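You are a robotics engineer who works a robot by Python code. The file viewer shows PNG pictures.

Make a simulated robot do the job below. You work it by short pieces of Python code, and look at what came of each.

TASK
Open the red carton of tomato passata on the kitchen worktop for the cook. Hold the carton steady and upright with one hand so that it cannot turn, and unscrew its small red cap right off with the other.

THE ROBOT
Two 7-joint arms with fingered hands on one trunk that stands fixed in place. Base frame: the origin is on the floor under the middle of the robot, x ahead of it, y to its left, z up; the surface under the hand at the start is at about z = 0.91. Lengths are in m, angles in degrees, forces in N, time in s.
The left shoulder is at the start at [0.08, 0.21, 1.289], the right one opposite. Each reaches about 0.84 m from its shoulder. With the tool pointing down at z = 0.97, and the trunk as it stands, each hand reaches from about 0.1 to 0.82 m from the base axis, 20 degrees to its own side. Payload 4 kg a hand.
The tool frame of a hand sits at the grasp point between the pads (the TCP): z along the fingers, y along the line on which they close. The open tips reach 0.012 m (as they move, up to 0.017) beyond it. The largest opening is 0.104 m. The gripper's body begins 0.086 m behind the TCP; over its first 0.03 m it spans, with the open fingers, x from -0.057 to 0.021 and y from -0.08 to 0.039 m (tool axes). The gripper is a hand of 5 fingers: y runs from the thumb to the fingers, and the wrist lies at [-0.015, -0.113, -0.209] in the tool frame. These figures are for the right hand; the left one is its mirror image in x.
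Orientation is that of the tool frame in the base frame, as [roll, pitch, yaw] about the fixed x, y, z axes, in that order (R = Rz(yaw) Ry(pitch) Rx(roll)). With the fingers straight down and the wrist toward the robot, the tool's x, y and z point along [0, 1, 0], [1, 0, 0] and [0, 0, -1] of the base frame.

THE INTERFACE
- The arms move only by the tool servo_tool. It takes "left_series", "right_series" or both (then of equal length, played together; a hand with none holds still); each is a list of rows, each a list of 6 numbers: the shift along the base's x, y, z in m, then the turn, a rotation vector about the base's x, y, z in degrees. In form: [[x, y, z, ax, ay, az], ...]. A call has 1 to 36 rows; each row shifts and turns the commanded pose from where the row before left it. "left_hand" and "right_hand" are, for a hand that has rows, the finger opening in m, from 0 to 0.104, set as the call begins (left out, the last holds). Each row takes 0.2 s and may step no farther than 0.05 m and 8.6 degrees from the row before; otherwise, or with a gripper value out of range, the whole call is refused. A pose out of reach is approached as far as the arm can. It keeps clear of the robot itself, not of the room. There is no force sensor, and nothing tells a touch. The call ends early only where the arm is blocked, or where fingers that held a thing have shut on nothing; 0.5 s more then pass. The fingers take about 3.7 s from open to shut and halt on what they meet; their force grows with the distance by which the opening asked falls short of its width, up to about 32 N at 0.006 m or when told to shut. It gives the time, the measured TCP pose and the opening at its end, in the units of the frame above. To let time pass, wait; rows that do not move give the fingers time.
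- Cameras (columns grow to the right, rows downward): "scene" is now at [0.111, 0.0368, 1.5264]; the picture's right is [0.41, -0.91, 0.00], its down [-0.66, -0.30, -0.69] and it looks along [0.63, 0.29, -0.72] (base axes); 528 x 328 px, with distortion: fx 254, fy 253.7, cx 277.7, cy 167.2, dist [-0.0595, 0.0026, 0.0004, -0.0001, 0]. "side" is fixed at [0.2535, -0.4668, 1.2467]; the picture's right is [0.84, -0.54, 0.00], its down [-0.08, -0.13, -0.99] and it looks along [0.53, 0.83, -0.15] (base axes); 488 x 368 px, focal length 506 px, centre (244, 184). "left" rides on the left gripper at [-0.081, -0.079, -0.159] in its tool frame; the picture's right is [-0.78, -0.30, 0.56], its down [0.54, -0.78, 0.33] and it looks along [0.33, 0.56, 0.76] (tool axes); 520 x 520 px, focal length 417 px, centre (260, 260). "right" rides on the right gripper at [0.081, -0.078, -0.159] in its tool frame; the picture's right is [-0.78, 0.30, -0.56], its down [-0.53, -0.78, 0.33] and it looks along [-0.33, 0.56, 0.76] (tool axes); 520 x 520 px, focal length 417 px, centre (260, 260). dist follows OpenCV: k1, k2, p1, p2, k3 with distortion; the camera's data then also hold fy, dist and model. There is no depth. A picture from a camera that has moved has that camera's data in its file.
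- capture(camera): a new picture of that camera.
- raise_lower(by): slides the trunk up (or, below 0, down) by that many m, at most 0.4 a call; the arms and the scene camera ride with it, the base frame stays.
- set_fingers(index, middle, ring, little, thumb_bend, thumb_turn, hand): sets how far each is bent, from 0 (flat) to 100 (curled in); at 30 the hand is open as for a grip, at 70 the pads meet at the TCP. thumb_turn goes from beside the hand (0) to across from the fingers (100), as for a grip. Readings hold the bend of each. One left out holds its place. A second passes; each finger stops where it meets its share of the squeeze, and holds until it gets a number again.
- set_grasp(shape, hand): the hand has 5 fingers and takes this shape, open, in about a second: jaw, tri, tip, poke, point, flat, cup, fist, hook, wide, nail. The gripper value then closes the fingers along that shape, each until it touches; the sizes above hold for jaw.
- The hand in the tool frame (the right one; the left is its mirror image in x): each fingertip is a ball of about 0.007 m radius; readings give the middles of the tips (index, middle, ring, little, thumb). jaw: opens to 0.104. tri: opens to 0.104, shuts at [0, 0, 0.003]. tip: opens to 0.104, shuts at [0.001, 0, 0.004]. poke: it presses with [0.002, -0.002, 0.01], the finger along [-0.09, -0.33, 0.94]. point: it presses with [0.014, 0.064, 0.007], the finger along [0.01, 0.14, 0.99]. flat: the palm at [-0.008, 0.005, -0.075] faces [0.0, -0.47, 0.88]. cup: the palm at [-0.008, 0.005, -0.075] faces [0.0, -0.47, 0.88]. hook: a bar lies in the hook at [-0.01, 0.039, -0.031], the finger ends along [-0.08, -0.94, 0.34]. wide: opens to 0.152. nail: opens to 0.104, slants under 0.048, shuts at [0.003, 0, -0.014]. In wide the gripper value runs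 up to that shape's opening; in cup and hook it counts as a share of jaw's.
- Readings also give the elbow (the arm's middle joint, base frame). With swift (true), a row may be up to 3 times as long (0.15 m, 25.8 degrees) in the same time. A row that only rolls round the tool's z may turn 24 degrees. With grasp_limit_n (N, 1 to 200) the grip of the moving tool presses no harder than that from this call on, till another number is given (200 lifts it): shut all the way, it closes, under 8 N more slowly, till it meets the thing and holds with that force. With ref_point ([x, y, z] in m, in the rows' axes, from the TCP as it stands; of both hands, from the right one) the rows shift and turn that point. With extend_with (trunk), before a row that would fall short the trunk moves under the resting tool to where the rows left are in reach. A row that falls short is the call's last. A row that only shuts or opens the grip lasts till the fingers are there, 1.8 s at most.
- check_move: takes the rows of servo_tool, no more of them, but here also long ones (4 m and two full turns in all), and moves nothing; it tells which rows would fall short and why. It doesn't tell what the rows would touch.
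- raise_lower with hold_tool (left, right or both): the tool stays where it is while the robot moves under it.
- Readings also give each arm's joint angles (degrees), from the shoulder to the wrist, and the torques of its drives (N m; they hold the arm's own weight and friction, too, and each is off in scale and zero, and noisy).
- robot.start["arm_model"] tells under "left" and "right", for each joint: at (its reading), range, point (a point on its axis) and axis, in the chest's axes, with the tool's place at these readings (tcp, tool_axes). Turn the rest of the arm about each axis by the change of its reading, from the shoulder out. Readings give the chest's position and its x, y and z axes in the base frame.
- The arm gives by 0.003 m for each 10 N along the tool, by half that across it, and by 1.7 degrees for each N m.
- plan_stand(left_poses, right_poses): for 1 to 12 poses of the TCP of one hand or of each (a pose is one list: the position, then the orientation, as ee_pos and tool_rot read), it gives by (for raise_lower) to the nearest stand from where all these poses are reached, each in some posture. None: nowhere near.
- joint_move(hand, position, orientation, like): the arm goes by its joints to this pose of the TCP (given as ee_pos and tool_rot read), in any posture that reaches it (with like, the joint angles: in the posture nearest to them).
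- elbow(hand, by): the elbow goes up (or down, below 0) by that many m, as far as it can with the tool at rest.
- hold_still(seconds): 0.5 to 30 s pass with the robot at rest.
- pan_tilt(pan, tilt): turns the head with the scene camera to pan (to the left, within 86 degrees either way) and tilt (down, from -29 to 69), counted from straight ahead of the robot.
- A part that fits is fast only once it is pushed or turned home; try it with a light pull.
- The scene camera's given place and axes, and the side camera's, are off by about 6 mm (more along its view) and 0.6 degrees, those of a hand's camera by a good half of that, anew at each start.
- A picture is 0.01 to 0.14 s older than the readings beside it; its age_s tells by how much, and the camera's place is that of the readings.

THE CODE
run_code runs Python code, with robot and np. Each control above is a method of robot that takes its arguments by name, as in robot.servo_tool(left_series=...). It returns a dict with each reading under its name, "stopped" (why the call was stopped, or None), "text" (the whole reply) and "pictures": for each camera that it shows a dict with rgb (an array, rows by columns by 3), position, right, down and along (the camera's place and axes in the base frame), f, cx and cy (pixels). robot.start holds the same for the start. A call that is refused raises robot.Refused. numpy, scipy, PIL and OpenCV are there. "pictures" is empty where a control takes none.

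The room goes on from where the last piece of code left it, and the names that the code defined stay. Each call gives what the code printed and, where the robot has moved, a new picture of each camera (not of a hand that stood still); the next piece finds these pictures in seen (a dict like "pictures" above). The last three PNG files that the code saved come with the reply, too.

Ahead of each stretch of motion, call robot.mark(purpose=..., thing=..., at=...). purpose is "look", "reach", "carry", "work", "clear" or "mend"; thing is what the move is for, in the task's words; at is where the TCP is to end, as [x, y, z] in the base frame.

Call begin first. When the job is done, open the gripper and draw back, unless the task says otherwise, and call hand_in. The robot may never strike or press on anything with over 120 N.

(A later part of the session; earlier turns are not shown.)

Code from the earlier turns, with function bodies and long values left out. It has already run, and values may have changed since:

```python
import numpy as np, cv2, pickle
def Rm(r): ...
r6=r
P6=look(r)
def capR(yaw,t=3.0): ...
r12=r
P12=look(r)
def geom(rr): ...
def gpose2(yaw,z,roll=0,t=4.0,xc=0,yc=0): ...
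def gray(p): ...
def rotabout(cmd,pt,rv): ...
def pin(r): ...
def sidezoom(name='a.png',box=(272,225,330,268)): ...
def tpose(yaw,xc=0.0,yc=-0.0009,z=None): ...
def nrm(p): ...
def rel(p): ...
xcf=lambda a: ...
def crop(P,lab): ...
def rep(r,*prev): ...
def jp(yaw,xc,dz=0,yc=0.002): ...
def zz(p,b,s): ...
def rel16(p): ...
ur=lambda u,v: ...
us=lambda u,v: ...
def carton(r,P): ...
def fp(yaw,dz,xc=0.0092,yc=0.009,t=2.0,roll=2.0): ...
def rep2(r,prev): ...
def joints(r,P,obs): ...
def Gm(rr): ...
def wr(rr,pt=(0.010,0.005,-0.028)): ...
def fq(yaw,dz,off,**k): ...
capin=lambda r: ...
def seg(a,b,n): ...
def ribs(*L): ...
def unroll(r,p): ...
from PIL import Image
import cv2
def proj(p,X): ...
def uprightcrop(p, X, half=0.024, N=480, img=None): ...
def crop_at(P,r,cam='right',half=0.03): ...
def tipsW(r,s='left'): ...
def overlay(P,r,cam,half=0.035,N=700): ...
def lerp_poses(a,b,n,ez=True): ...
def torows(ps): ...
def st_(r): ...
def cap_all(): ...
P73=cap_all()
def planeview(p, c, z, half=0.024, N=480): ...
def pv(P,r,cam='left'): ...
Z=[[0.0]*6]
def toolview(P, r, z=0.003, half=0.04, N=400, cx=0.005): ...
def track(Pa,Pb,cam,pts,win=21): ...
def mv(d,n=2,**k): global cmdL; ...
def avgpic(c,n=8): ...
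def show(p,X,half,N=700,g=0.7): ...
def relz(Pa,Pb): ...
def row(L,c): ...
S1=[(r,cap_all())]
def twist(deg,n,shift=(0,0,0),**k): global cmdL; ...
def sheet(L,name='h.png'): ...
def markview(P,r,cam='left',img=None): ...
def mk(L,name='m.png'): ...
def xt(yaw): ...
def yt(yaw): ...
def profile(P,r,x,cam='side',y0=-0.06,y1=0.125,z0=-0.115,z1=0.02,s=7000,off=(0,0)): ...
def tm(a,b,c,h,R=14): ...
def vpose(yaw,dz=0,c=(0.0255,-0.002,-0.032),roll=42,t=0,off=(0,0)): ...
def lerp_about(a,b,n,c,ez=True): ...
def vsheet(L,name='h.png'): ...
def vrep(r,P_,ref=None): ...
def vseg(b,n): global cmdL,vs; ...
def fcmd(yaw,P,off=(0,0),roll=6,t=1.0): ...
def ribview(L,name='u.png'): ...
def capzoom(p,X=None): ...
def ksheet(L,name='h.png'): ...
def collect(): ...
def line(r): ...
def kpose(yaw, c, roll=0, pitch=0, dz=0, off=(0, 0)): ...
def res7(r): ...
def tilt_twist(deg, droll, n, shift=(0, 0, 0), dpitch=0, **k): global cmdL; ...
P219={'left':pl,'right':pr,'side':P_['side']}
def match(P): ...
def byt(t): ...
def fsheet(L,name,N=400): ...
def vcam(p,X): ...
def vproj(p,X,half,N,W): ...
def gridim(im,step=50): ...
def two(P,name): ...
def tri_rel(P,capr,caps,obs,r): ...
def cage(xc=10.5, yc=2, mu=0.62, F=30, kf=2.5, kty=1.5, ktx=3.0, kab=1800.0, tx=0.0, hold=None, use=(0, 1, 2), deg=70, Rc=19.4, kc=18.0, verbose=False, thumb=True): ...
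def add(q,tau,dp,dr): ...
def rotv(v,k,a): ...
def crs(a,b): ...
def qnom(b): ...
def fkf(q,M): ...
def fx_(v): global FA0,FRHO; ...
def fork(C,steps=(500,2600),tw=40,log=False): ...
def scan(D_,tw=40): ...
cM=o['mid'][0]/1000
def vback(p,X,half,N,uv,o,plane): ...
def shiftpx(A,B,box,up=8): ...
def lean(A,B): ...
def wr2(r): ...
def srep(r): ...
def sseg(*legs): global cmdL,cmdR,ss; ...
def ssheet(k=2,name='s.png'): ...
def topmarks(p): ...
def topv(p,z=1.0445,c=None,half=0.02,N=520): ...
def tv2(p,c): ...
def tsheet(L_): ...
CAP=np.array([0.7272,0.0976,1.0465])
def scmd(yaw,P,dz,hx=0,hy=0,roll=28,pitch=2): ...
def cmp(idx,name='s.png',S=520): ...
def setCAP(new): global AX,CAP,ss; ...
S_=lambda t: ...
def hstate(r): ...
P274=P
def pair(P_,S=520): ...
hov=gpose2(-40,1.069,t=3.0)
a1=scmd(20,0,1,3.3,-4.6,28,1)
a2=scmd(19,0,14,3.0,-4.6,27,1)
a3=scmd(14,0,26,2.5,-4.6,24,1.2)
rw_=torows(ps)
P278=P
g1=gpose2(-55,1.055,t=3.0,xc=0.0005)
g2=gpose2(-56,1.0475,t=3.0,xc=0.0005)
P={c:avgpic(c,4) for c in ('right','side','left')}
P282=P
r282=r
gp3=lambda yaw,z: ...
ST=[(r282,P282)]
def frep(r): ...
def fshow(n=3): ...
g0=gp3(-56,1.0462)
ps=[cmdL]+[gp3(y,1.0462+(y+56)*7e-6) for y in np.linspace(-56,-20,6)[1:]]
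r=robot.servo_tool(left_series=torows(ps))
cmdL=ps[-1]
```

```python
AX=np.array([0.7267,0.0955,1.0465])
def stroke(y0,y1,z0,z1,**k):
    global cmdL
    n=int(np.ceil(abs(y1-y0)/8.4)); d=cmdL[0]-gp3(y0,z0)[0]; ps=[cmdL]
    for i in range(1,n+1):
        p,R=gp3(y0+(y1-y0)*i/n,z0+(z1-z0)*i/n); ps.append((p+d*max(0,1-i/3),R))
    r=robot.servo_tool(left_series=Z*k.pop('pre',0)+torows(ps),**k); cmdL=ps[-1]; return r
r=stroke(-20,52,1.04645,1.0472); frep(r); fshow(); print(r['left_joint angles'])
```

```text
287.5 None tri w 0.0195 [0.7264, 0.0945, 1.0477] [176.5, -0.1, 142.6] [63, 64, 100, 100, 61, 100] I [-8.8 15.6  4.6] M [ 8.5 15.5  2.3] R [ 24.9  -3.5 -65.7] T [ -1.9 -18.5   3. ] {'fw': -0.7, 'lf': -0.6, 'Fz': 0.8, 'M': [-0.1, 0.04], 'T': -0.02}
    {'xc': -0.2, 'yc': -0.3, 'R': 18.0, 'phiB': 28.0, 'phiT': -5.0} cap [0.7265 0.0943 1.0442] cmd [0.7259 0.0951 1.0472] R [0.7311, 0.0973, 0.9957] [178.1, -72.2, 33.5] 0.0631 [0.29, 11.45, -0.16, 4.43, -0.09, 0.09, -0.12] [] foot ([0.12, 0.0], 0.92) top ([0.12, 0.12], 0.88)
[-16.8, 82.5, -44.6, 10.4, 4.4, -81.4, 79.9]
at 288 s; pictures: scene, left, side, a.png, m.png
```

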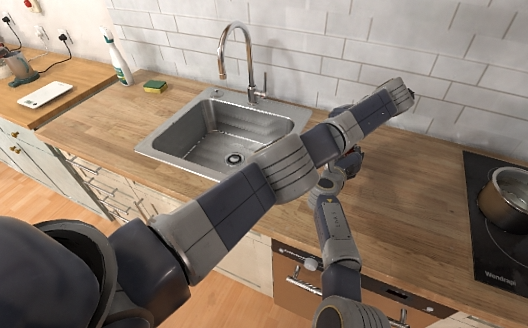

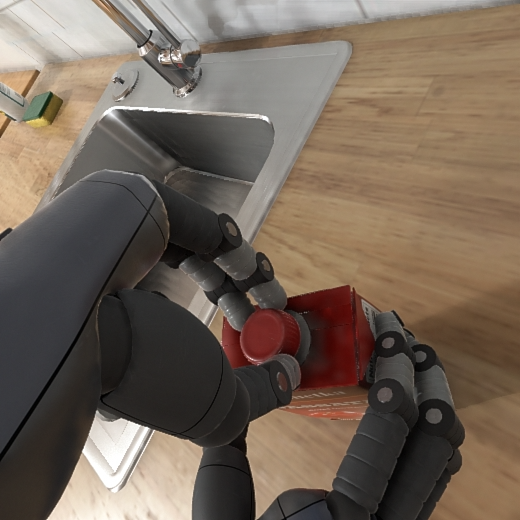

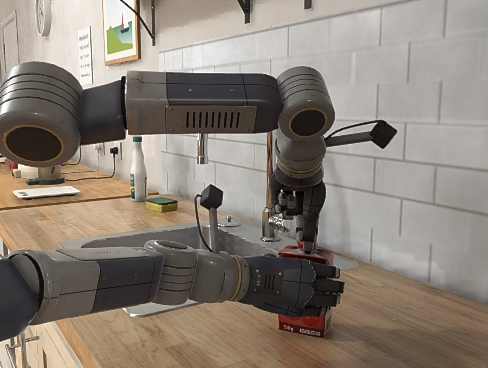

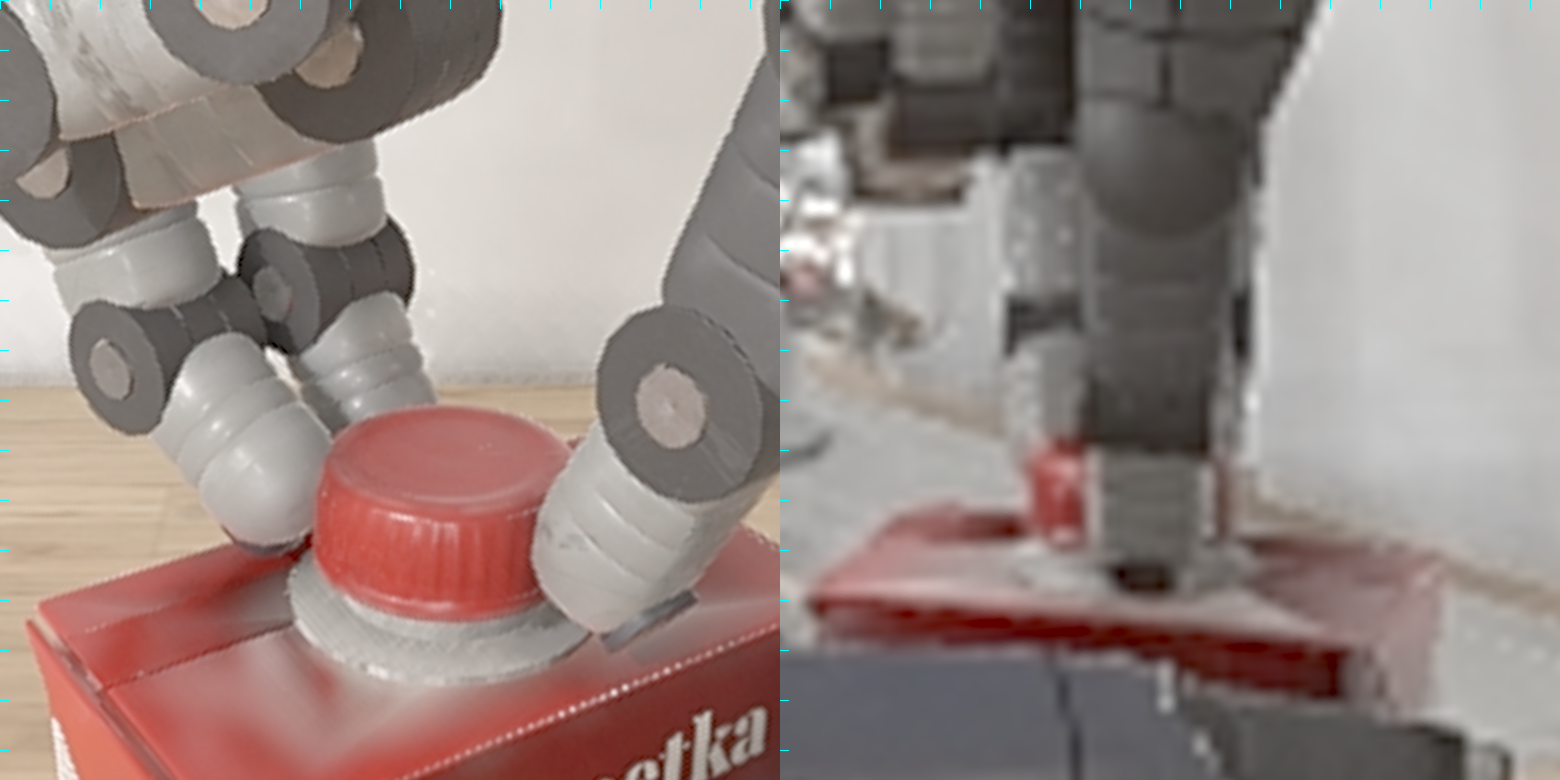

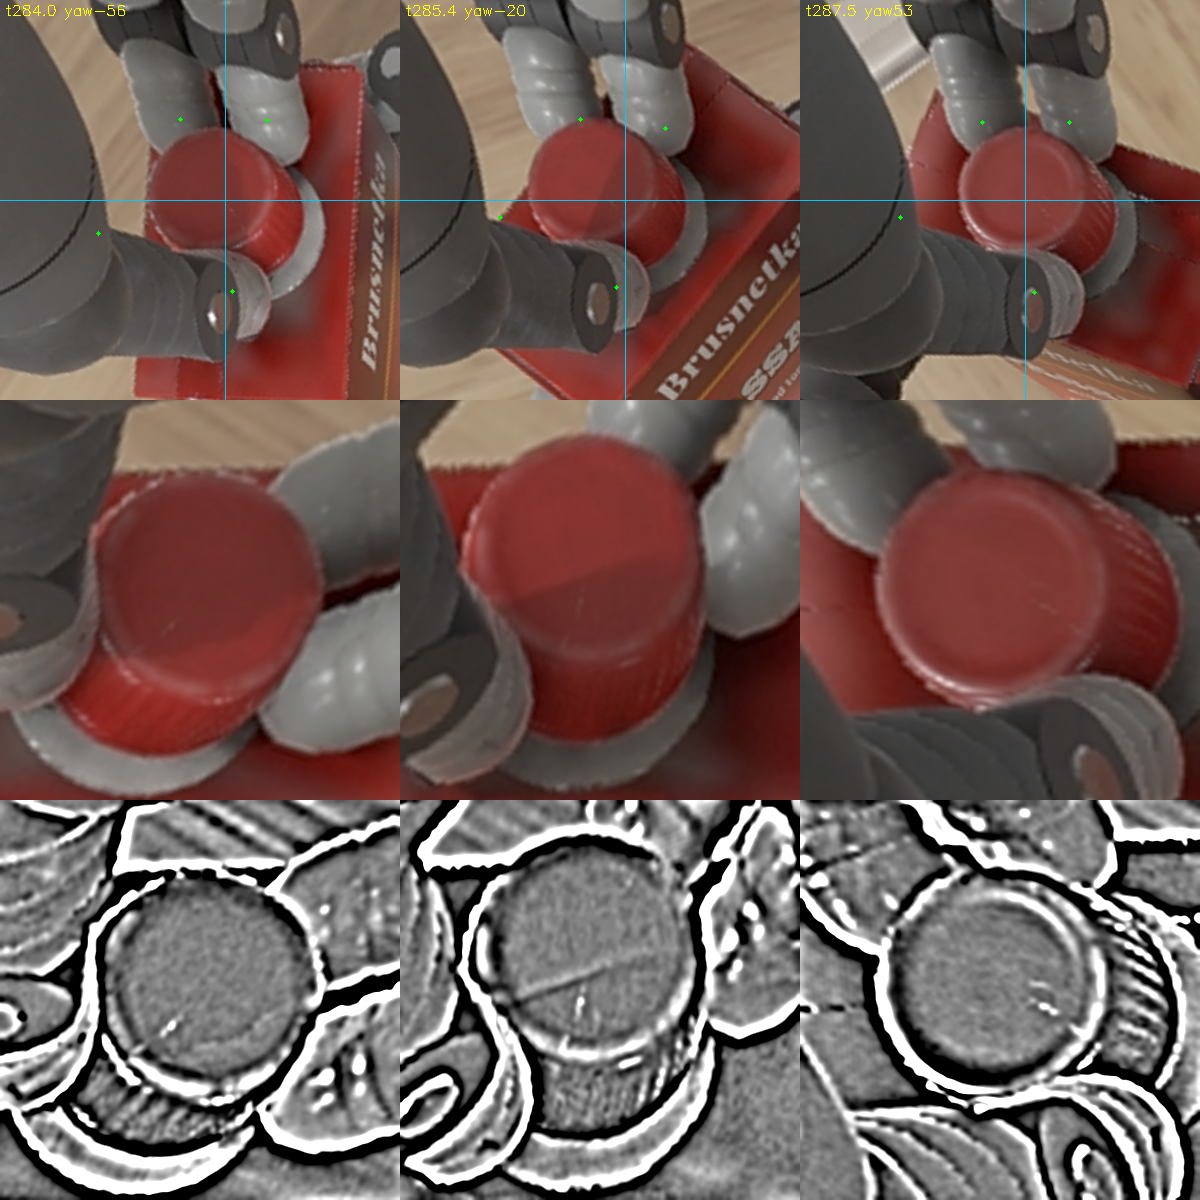

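```python
robot.mark(purpose='reach',thing='red cap',at=[float(v) for v in gp3(-56,1.0468)[0]])
r=stroke(52,-56,1.0472,1.0468,pre=2,left_hand=0.034); frep(r)
r=robot.servo_tool(left_series=Z*1,left_hand=0.0,grasp_limit_n=18); frep(r)
robot.mark(purpose='work',thing='red cap',at=[float(v) for v in gp3(52,1.0480)[0]])
if 0.015<r['left_gripper_width']<0.026:
    r=stroke(-56,52,1.0468,1.0480); frep(r)
fshow()
```

```text
291.7 None tri w 0.0335 [0.7253, 0.0946, 1.0475] [176.6, 0.0, 34.3] [57, 57, 95, 96, 58, 100] I [-9.6 23.8  4.3] M [ 9.4 24.   2.8] R [ 24.3  -6.6 -55.1] T [  0.4 -25.2   3.2] {'fw': 0.6, 'lf': -0.8, 'Fz': 0.6, 'M': [-0.02, -0.01], 'T': 0.12}
    {'xc': 0.1, 'yc': 0.4, 'R': 25.3, 'phiB': 23.0, 'phiT': 1.0} cap [0.7257 0.0942 1.044 ] cmd [0.7266 0.0964 1.0468] R [0.7314, 0.0975, 0.9957] [178.1, -72.1, 33.4] 0.0621 [-0.17, 11.44, -0.67, 4.18, -0.17, 0.21, -0.11] [] foot ([0.5, 0.12], 0.9) top ([0.62, 0.12], 0.92)
293.8 None tri w 0.0192 [0.7272, 0.0956, 1.0464] [176.7, -0.2, 34.5] [62, 62, 100, 100, 63, 100] I [-9.2 17.2  4.3] M [ 9.1 17.1  4.1] R [ 25.2  -6.4 -64.3] T [  0.4 -17.8   2.9] {'fw': -1.6, 'lf': 0.1, 'Fz': 5.2, 'M': [-0.08, 0.0], 'T': -0.0}
    {'xc': -0.1, 'yc': 1.0, 'R': 18.5, 'phiB': 29.0, 'phiT': 2.0} cap [0.7278 0.0946 1.043 ] cmd [0.7266 0.0964 1.0468] R [0.731, 0.0962, 0.9961] [178.1, -72.0, 33.5] 0.0626 [-0.33, 10.98, -0.34, 4.25, -0.08, 0.32, -0.17] [] foot ([0.88, 0.12], 0.96) top ([0.88, 0.12], 0.88)
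297.4 None tri w 0.0186 [0.7263, 0.094, 1.0477] [176.9, -0.4, 142.2] [62, 63, 100, 100, 64, 100] I [-9.2 17.2  4.3] M [ 9.6 16.9  3.9] R [ 24.4  -4.9 -65.2] T [  1.  -17.    3.2] {'fw': -0.0, 'lf': 1.2, 'Fz': 5.5, 'M': [0.06, -0.02], 'T': 0.03}
    {'xc': -0.0, 'yc': 1.5, 'R': 18.2, 'phiB': 30.0, 'phiT': 3.0} cap [0.7273 0.0953 1.0443] cmd [0.7259 0.0951 1.048 ] R [0.7308, 0.0965, 0.9961] [177.8, -72.0, 33.9] 0.0626 [0.45, 10.95, -0.21, 4.43, -0.07, -0.13, -0.14] [] foot ([0.5, 0.0], 0.9) top ([0.5, 0.12], 0.88)
at 297 s; pictures: scene, side, a.png, m.png
```

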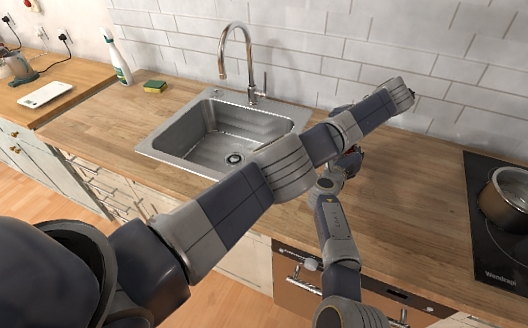

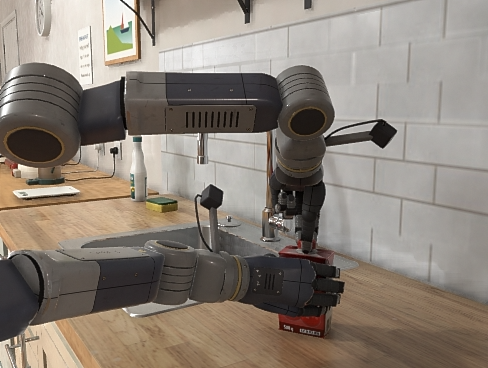

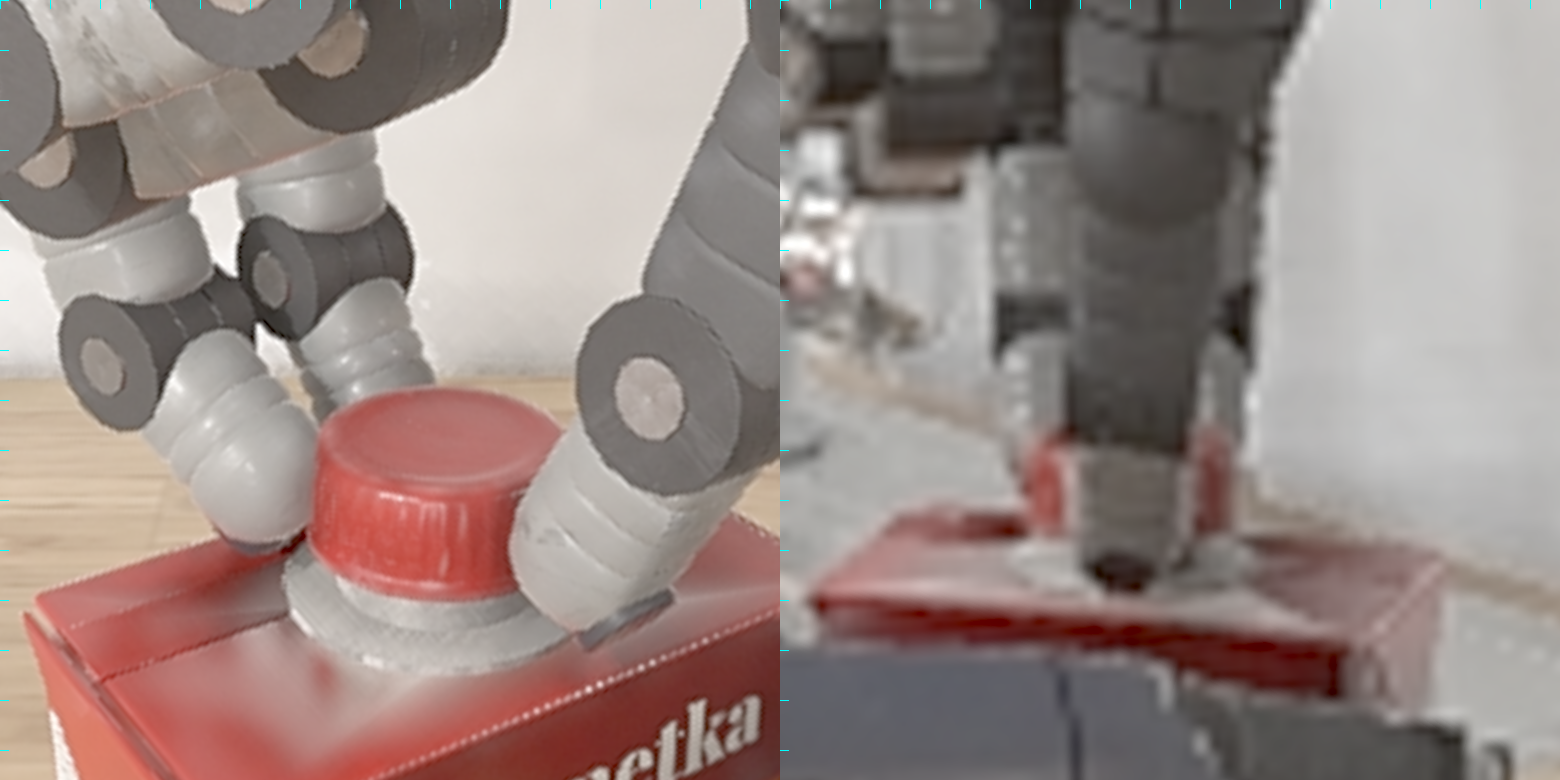

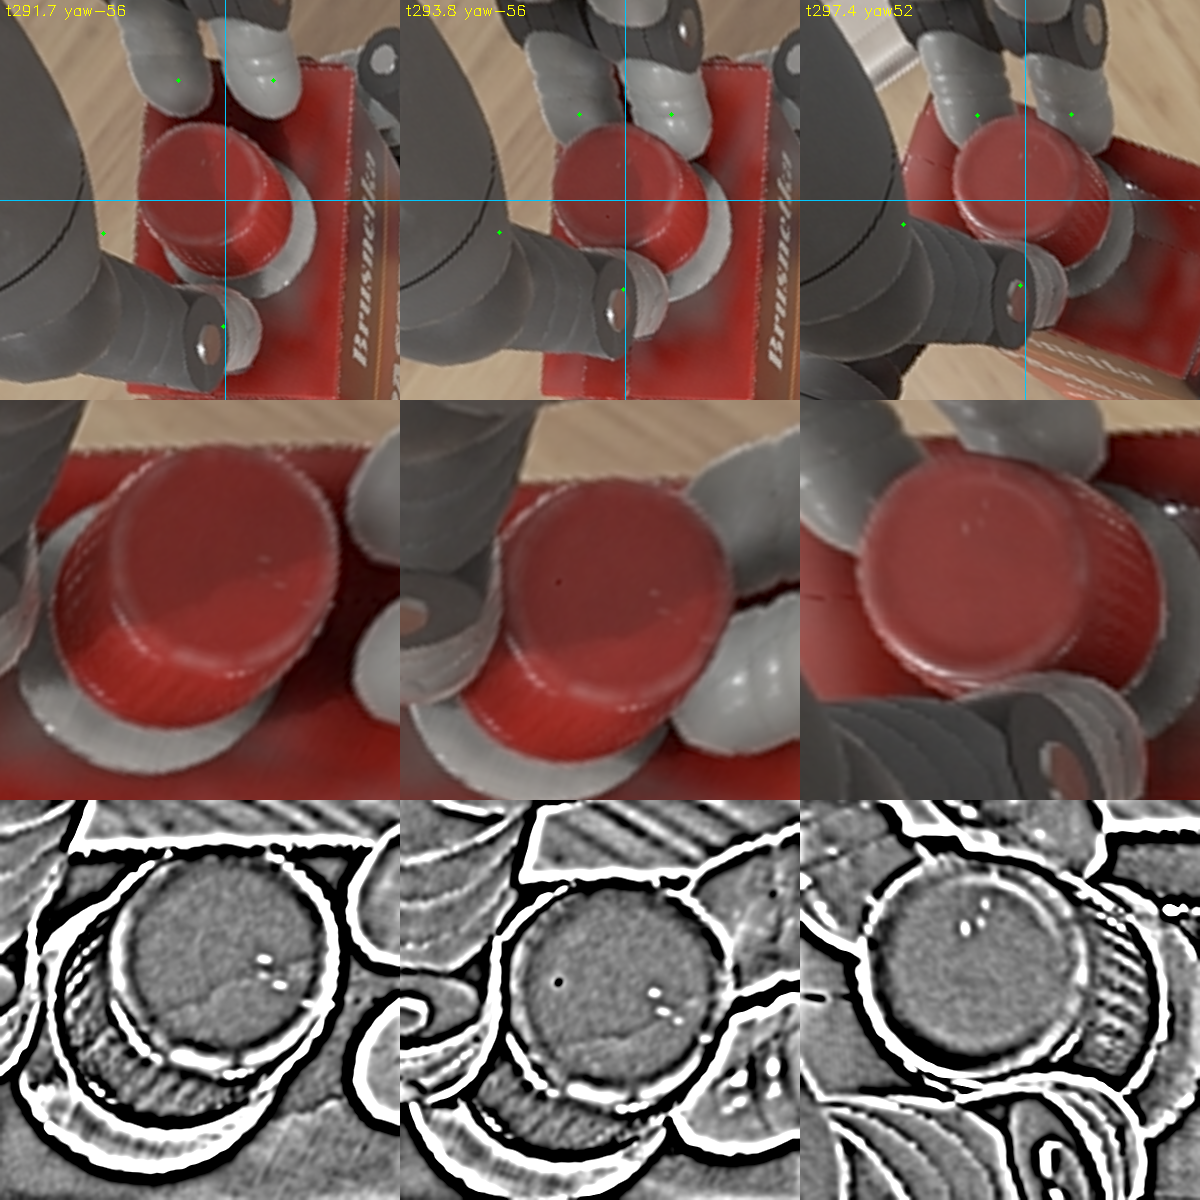

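```python
AX=np.array([0.7272,0.0953,1.0465])
robot.mark(purpose='reach',thing='red cap',at=[float(v) for v in gp3(-56,1.0478)[0]])
r=stroke(52,-56,1.0480,1.0478,pre=2,left_hand=0.034); frep(r)
r=robot.servo_tool(left_series=Z*1,right_series=Z*1,left_hand=0.0,grasp_limit_n=18); frep(r)
robot.mark(purpose='work',thing='red cap',at=[float(v) for v in gp3(52,1.0490)[0]])
if 0.015<r['left_gripper_width']<0.026:
    r=stroke(-56,52,1.0478,1.0490); frep(r)
fshow()
```

```text
302.3 None tri w 0.0341 [0.7262, 0.0958, 1.0471] [176.5, -0.3, 34.0] [57, 57, 95, 96, 57, 100] I [-8.6 23.2  3.5] M [ 8.2 24.   4.5] R [ 24.9  -7.4 -55.4] T [ -0.3 -25.2   3.2] {'fw': 0.5, 'lf': -1.1, 'Fz': 1.5, 'M': [-0.05, 0.01], 'T': -0.07}
    {'xc': 0.9, 'yc': 0.1, 'R': 25.0, 'phiB': 22.0, 'phiT': -3.0} cap [0.7271 0.0961 1.0436] cmd [0.7271 0.0962 1.0478] R [0.7308, 0.0964, 0.9962] [178.1, -72.0, 33.5] 0.0626 [-0.17, 11.32, -0.45, 4.28, -0.11, 0.12, -0.12] [] foot ([0.62, 0.12], 0.91) top ([0.75, 0.12], 0.91)
304.4 None tri w 0.0194 [0.7259, 0.0959, 1.0468] [176.5, -0.5, 34.2] [63, 63, 100, 100, 62, 100] I [-8.7 15.6  4.2] M [10.1 17.7  4.4] R [ 25.7  -5.9 -64.1] T [  0.5 -16.7   2.9] {'fw': -1.1, 'lf': -0.2, 'Fz': 4.3, 'M': [-0.07, 0.0], 'T': -0.02}
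    {'xc': 2.4, 'yc': 1.5, 'R': 18.0, 'phiB': 38.0, 'phiT': -6.0} cap [0.7289 0.0959 1.0434] cmd [0.7271 0.0962 1.0478] R [0.731, 0.0963, 0.9961] [178.1, -72.0, 33.5] 0.0663 [-0.42, 10.8, -0.37, 4.49, -0.1, 0.27, -0.18] [] foot ([0.62, 0.0], 0.91) top ([0.75, 0.12], 0.9)
308.2 None tri w 0.019 [0.725, 0.0932, 1.0505] [176.6, -0.2, 142.3] [63, 63, 100, 100, 62, 100] I [-7.9 17.1  4.3] M [10.1 17.7  4.4] R [ 25.5  -5.9 -66.2] T [ -0.1 -17.7   2.3] {'fw': 0.2, 'lf': -0.1, 'Fz': 0.9, 'M': [-0.02, 0.02], 'T': -0.09}
    {'xc': 1.6, 'yc': 1.1, 'R': 18.6, 'phiB': 31.0, 'phiT': -5.0} cap [0.7245 0.0952 1.0471] cmd [0.7264 0.0949 1.049 ] R [0.7308, 0.0962, 0.9961] [178.3, -72.1, 33.3] 0.0664 [0.0, 11.27, -0.46, 4.3, -0.19, 0.07, -0.1] [] foot ([0.5, 0.12], 0.9) top ([0.38, 0.12], 0.95)
at 308 s; pictures: scene, right, side, a.png, m.png
```

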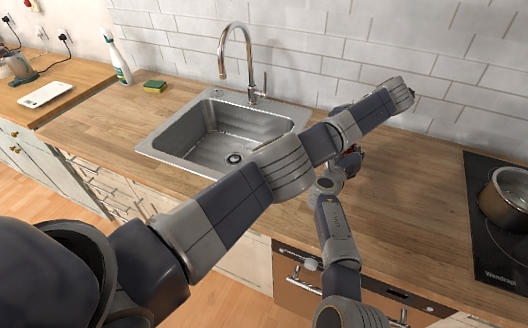

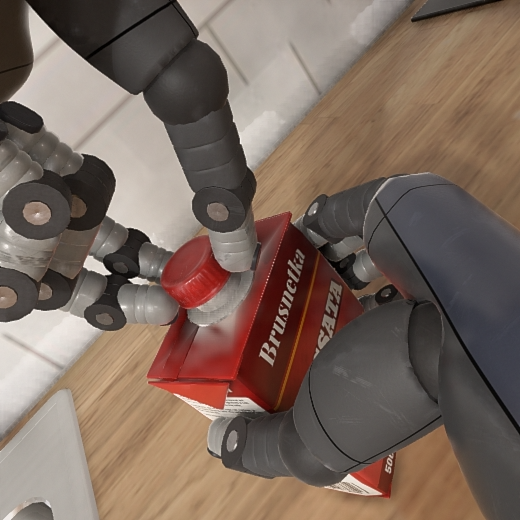

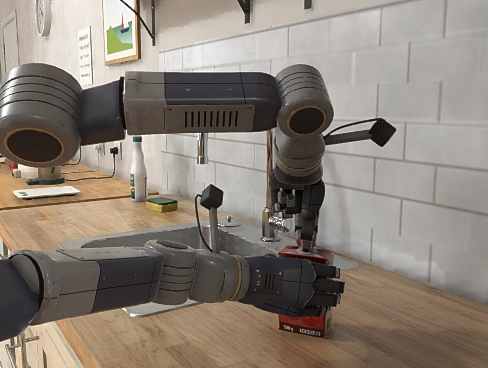

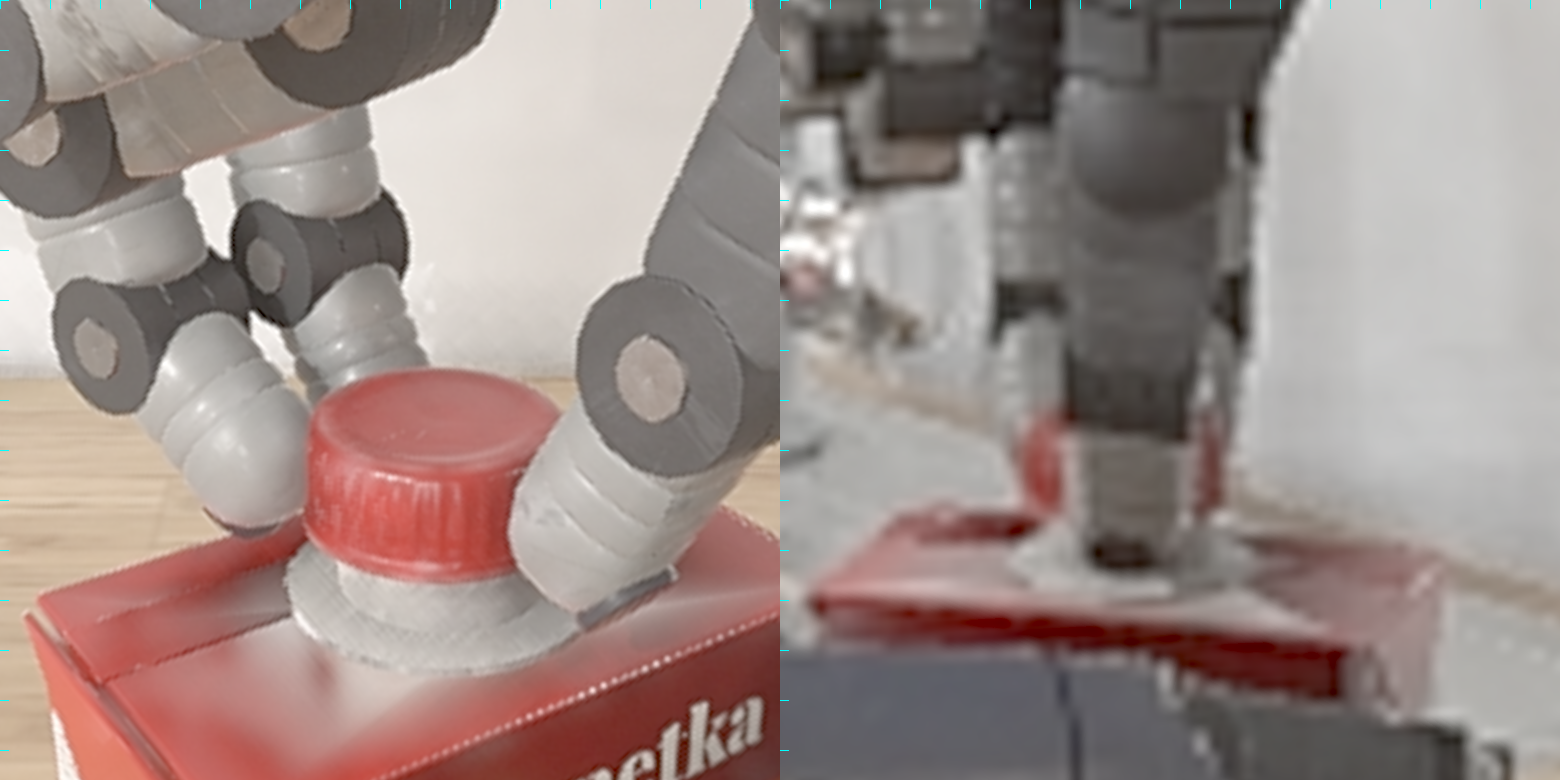

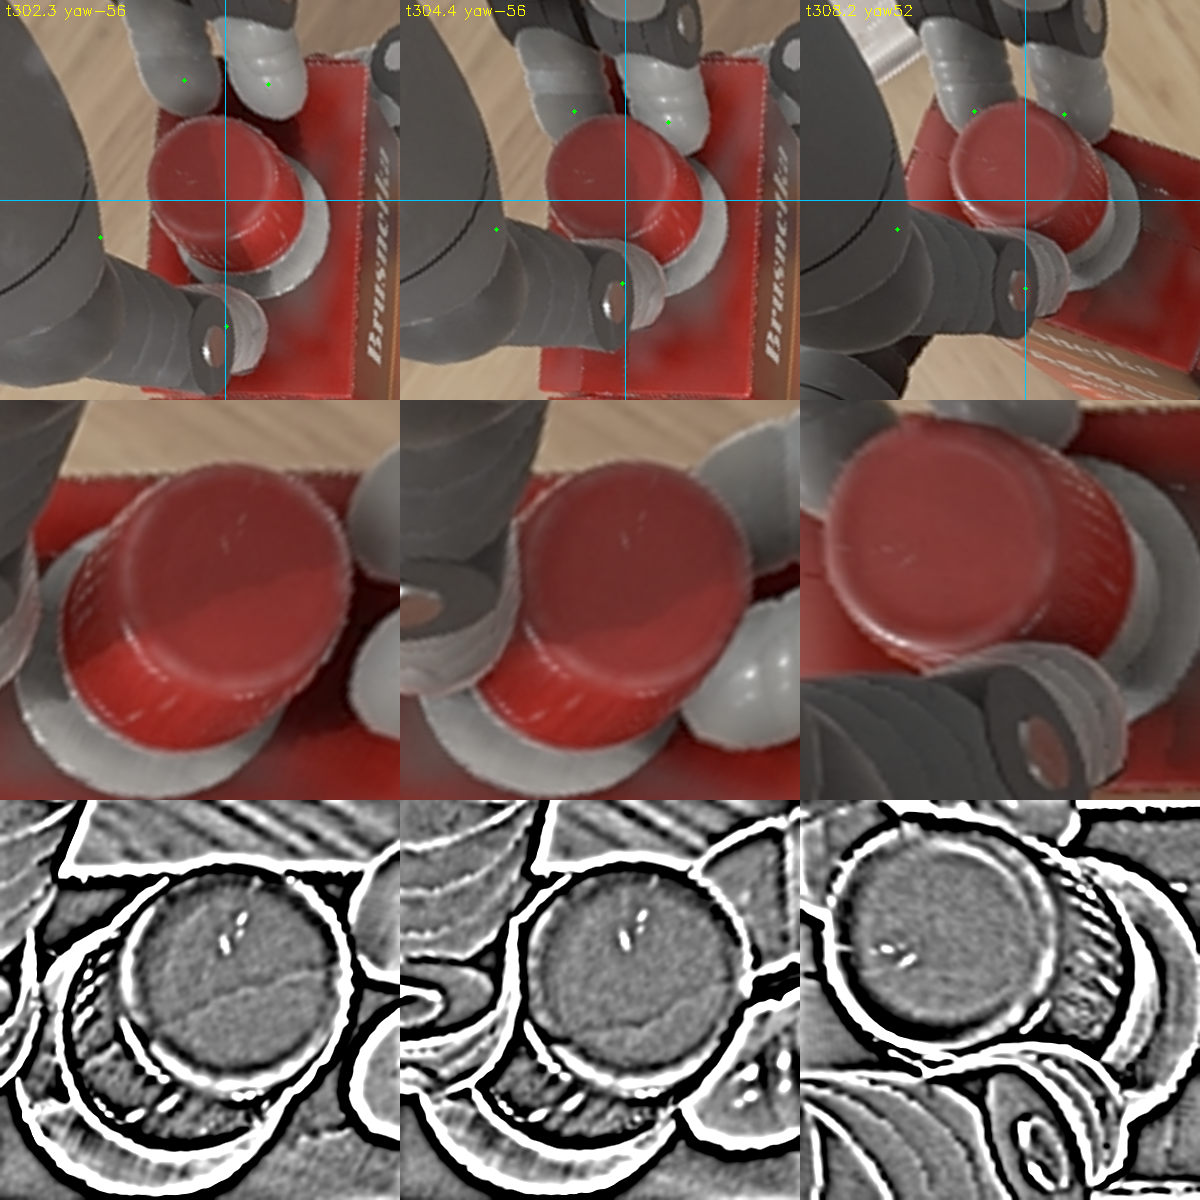

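```python
robot.mark(purpose='work',thing='red cap',at=[float(v) for v in cmdL[0]+[0,0,0.004]])
g=(cmdL[0]+[0,0,0.004],cmdL[1])
r=robot.servo_tool(left_series=torows(lerp_poses(cmdL,g,2,False))); cmdL=g; frep(r); two(ST[-1][1],'a.png')
# worktop beside the carton, from stored pictures
def wt(p,N=700,half=0.2,c=(0.72,0.13)):
    u=np.linspace(-half,half,N); U,V=np.meshgrid(u,u)
    Xw=np.stack([c[0]-V,c[1]-U,0*U+0.911],-1); D=Xw-np.array(p['position']); z_=D@np.array(p['along'])
    x=(D@np.array(p['right']))/z_; y=(D@np.array(p['down']))/z_
    if p.get('dist') is not None: k_=1+p['dist'][0]*(x*x+y*y)+p['dist'][1]*(x*x+y*y)**2; x=x*k_; y=y*k_
    im=cv2.remap(np.asarray(p['rgb'],np.float32),(p['cx']+p['f']*x).astype(np.float32),(p['cy']+p['f']*y).astype(np.float32),cv2.INTER_CUBIC).clip(0,255).astype(np.uint8).copy()
    px=lambda X,Y:(int(N/2-(Y-c[1])/half*N/2),int(N/2-(X-c[0])/half*N/2))
    for X in np.arange(0.55,0.91,0.05):
        for Y in np.arange(0,0.31,0.05): cv2.circle(im,px(X,Y),1,(0,255,255),-1)
    cv2.circle(im,px(0.72,0.19),int(0.0133/half*N/2),(0,255,0),1); cv2.putText(im,'.70,.20',px(0.70,0.20),0,0.35,(255,255,0),1)
    return im
Image.fromarray(np.hstack([wt(ST[-1][1]['right']),wt(robot.start['pictures']['scene'])])).save('b.png')
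```

```text
308.9 None tri w 0.0185 [0.7254, 0.0934, 1.0527] [176.6, -0.2, 142.3] [62, 63, 100, 100, 62, 100] I [-8.  17.6  3.9] M [10.3 15.   4.5] R [ 25.5  -5.9 -66.2] T [ -0.8 -17.    2.7] {'fw': 0.1, 'lf': 0.4, 'Fz': 0.5, 'M': [-0.05, 0.02], 'T': -0.12}
    {'xc': -1.0, 'yc': 1.2, 'R': 17.9, 'phiB': 23.0, 'phiT': 1.0} cap [0.727  0.0939 1.0493] cmd [0.7264 0.0949 1.053 ] R [0.7307, 0.0962, 0.9961] [178.3, -72.1, 33.3] 0.0664 [0.63, 11.8, -0.9, 3.94, -0.27, 0.05, -0.06] [] foot ([0.5, 0.12], 0.9) top ([0.5, 0.12], 0.96)
at 309 s; pictures: scene, left, side, a.png, b.png
```

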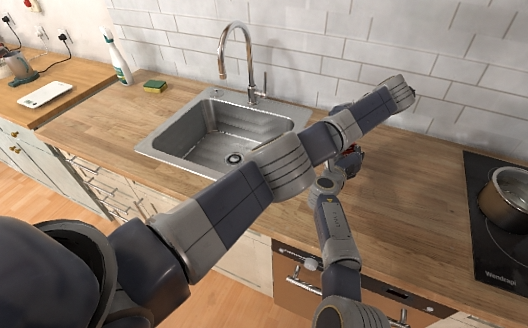

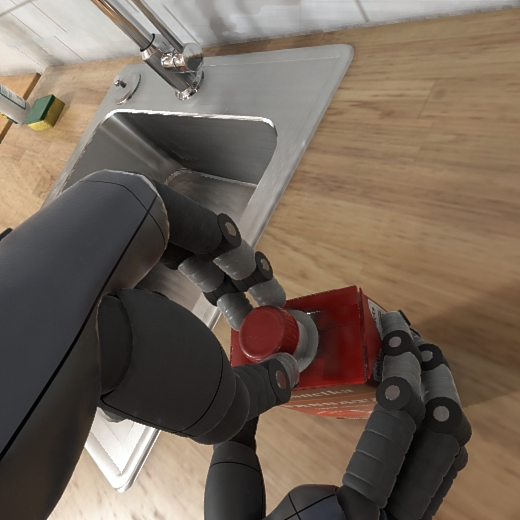

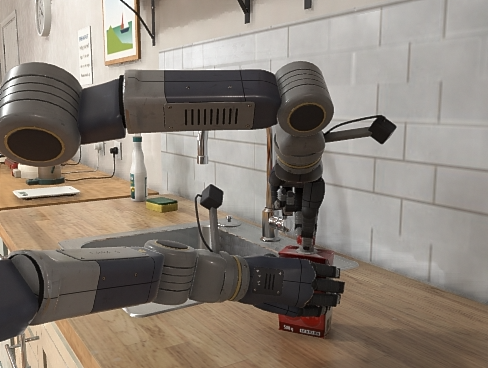

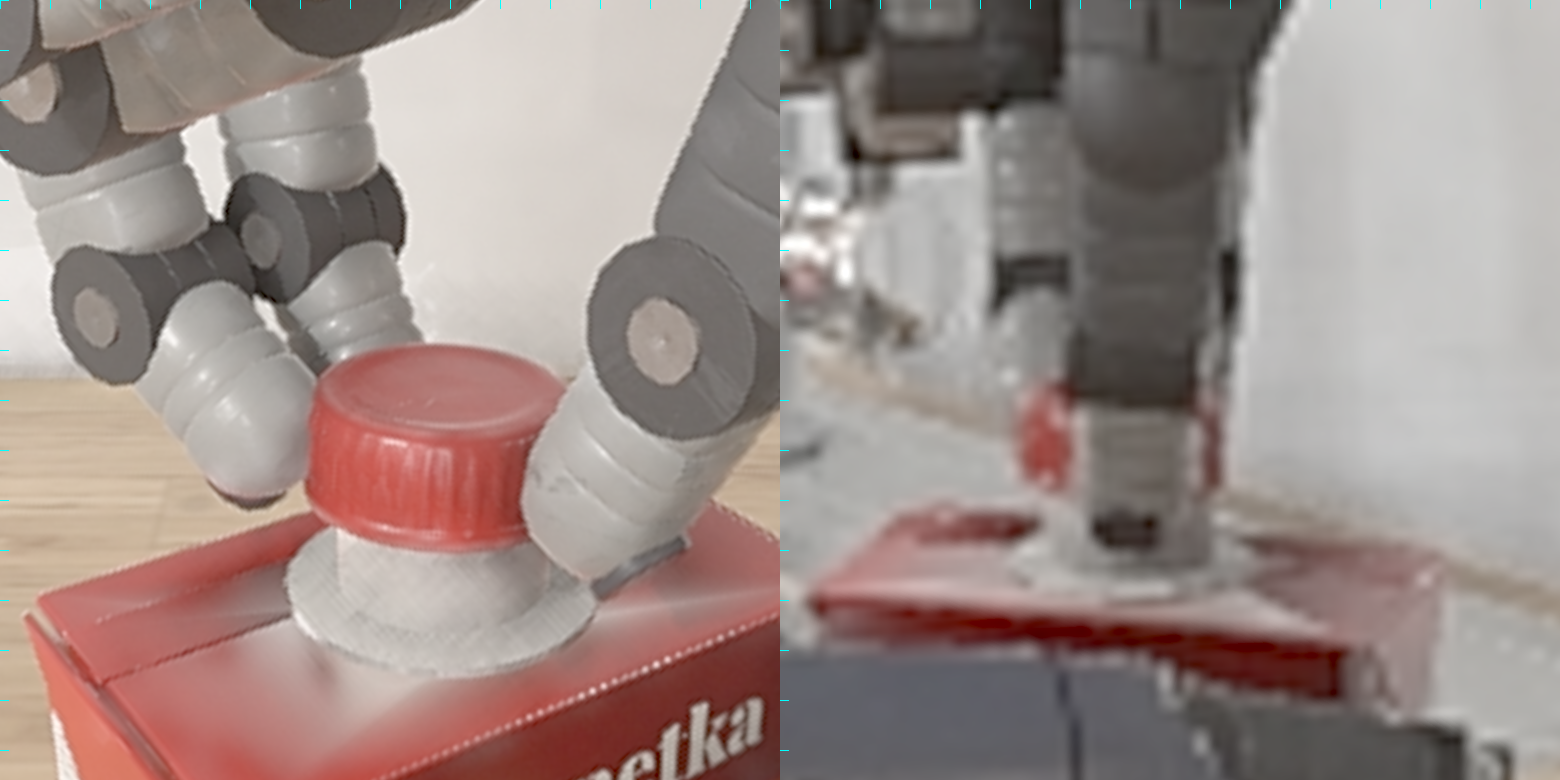

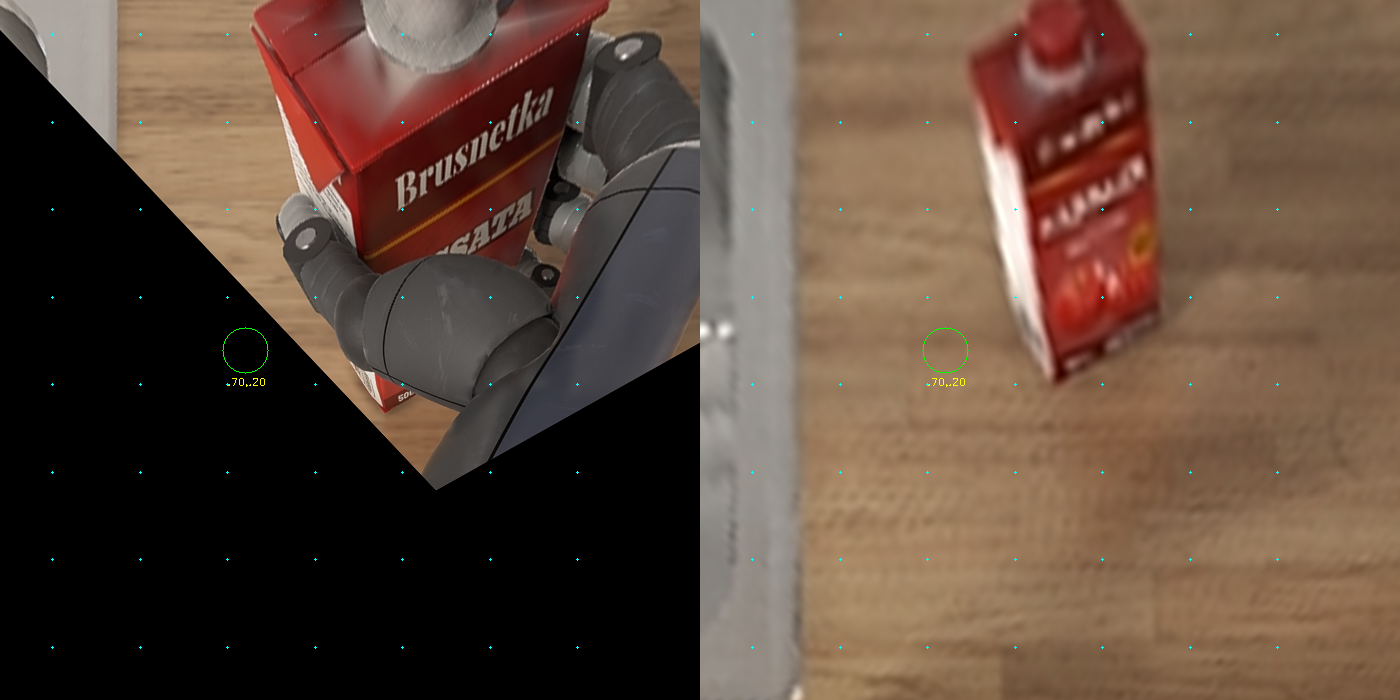

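```python
DEST=np.array([0.700,0.215])
p0,R0=cmdL
ps=[cmdL]+[(p0+[0,0,dz],R0) for dz in (0.005,0.012,0.021)]
n=20
sm=lambda s:(lambda u:u*u*(3-2*u))(np.clip(s,0,1))
for i in range(1,n+1):
    yaw=52-82*min(i/10.5,1); s=sm(i/11)
    z=p0[2]+0.021+0.008*sm(i/3); z+=(0.926-z)*sm((i-8)/12)
    ps.append((np.r_[p0[:2]+(DEST-p0[:2])*s,z],capR(yaw,3.0)))
rw_=torows(ps)
camR=np.array(ST[-1][1]['right']['position'])
for p,R in ps[::2]:
    c=p+R@[-0.081,-0.079,-0.159]; print(p.round(3),'cam gap',np.linalg.norm(c-camR).round(3),'knuckle',(p+R@[-0.02,0.05,-0.04]).round(3))
chk=robot.check_move(left_series=rw_+[[0,0,-0.006,0,0,0]]); print(chk['text'])
```

```text
[0.726 0.095 1.053] cam gap 0.214 knuckle [0.772 0.12  1.096]
[0.726 0.095 1.065] cam gap 0.219 knuckle [0.772 0.12  1.108]
[0.726 0.098 1.076] cam gap 0.212 knuckle [0.774 0.117 1.119]
[0.722 0.117 1.082] cam gap 0.18 knuckle [0.773 0.122 1.125]
[0.715 0.147 1.082] cam gap 0.141 knuckle [0.766 0.138 1.125]
[0.708 0.179 1.082] cam gap 0.12 knuckle [0.755 0.157 1.125]
[0.702 0.205 1.079] cam gap 0.126 knuckle [0.741 0.171 1.121]
[0.7   0.215 1.058] cam gap 0.128 knuckle [0.731 0.174 1.1  ]
[0.7   0.215 1.023] cam gap 0.106 knuckle [0.731 0.174 1.066]
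[0.7   0.215 0.985] cam gap 0.092 knuckle [0.731 0.174 1.027]
[0.7   0.215 0.95 ] cam gap 0.092 knuckle [0.731 0.174 0.993]
[0.7   0.215 0.929] cam gap 0.098 knuckle [0.731 0.174 0.972]
every row is in reach
left fingertips at the last pose, as now bent (base frame): [[0.71, 0.199, 0.918], [0.718, 0.215, 0.918], [0.704, 0.24, 0.987], [0.708, 0.251, 0.991], [0.684, 0.222, 0.917]]
at 309 s; pictures: scene, side
```

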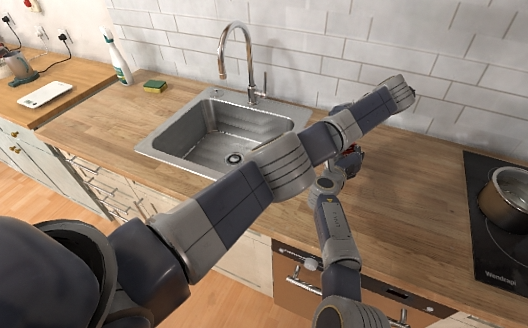

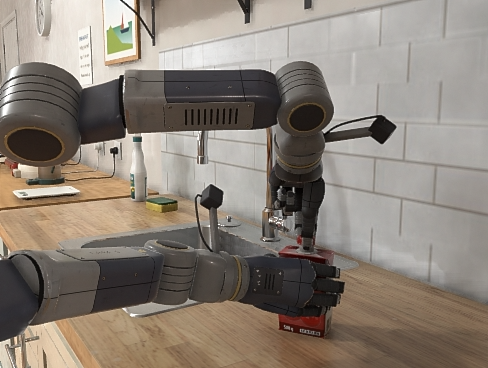

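```python
robot.mark(purpose='carry',thing='red cap',at=[0.700,0.215,0.922])
r=robot.servo_tool(left_series=rw_); cmdL=ps[-1]; P=frep(r)
def dshow(P):
    X=np.r_[DEST,0.925]
    Image.fromarray(np.hstack([show(P['left'],X,0.04,600,0.6),show(P['side'],X+[-0.008,0.006,0.004],0.055,600,0.6),show(P['right'],CAP+[0,0,-0.005],0.04,600,0.6)])).save('a.png')
dshow(P)
```

```text
314.6 None tri w 0.0189 [0.6986, 0.2146, 0.9282] [176.5, -0.3, 60.4] [63, 64, 100, 100, 62, 100] I [-8.  16.   3.1] M [ 8.9 15.8  3.6] R [ 25.5  -5.9 -66.2] T [ -0.5 -18.4   2.6] {'fw': -0.1, 'lf': 0.1, 'Fz': 0.4, 'M': [-0.06, -0.03], 'T': -0.08}
    {'xc': 0.3, 'yc': -0.1, 'R': 18.1, 'phiB': 27.0, 'phiT': -2.0} cap [0.6989 0.2148 0.9247] cmd [0.7   0.215 0.926] R [0.7308, 0.0961, 0.996] [177.7, -72.0, 33.8] 0.0664 [-0.14, 11.71, -0.67, 3.91, -0.2, 0.2, -0.05] [] foot ([0.5, 0.12], 0.88) top ([0.62, 0.12], 0.96)
at 315 s; pictures: scene, left, side, a.png
```

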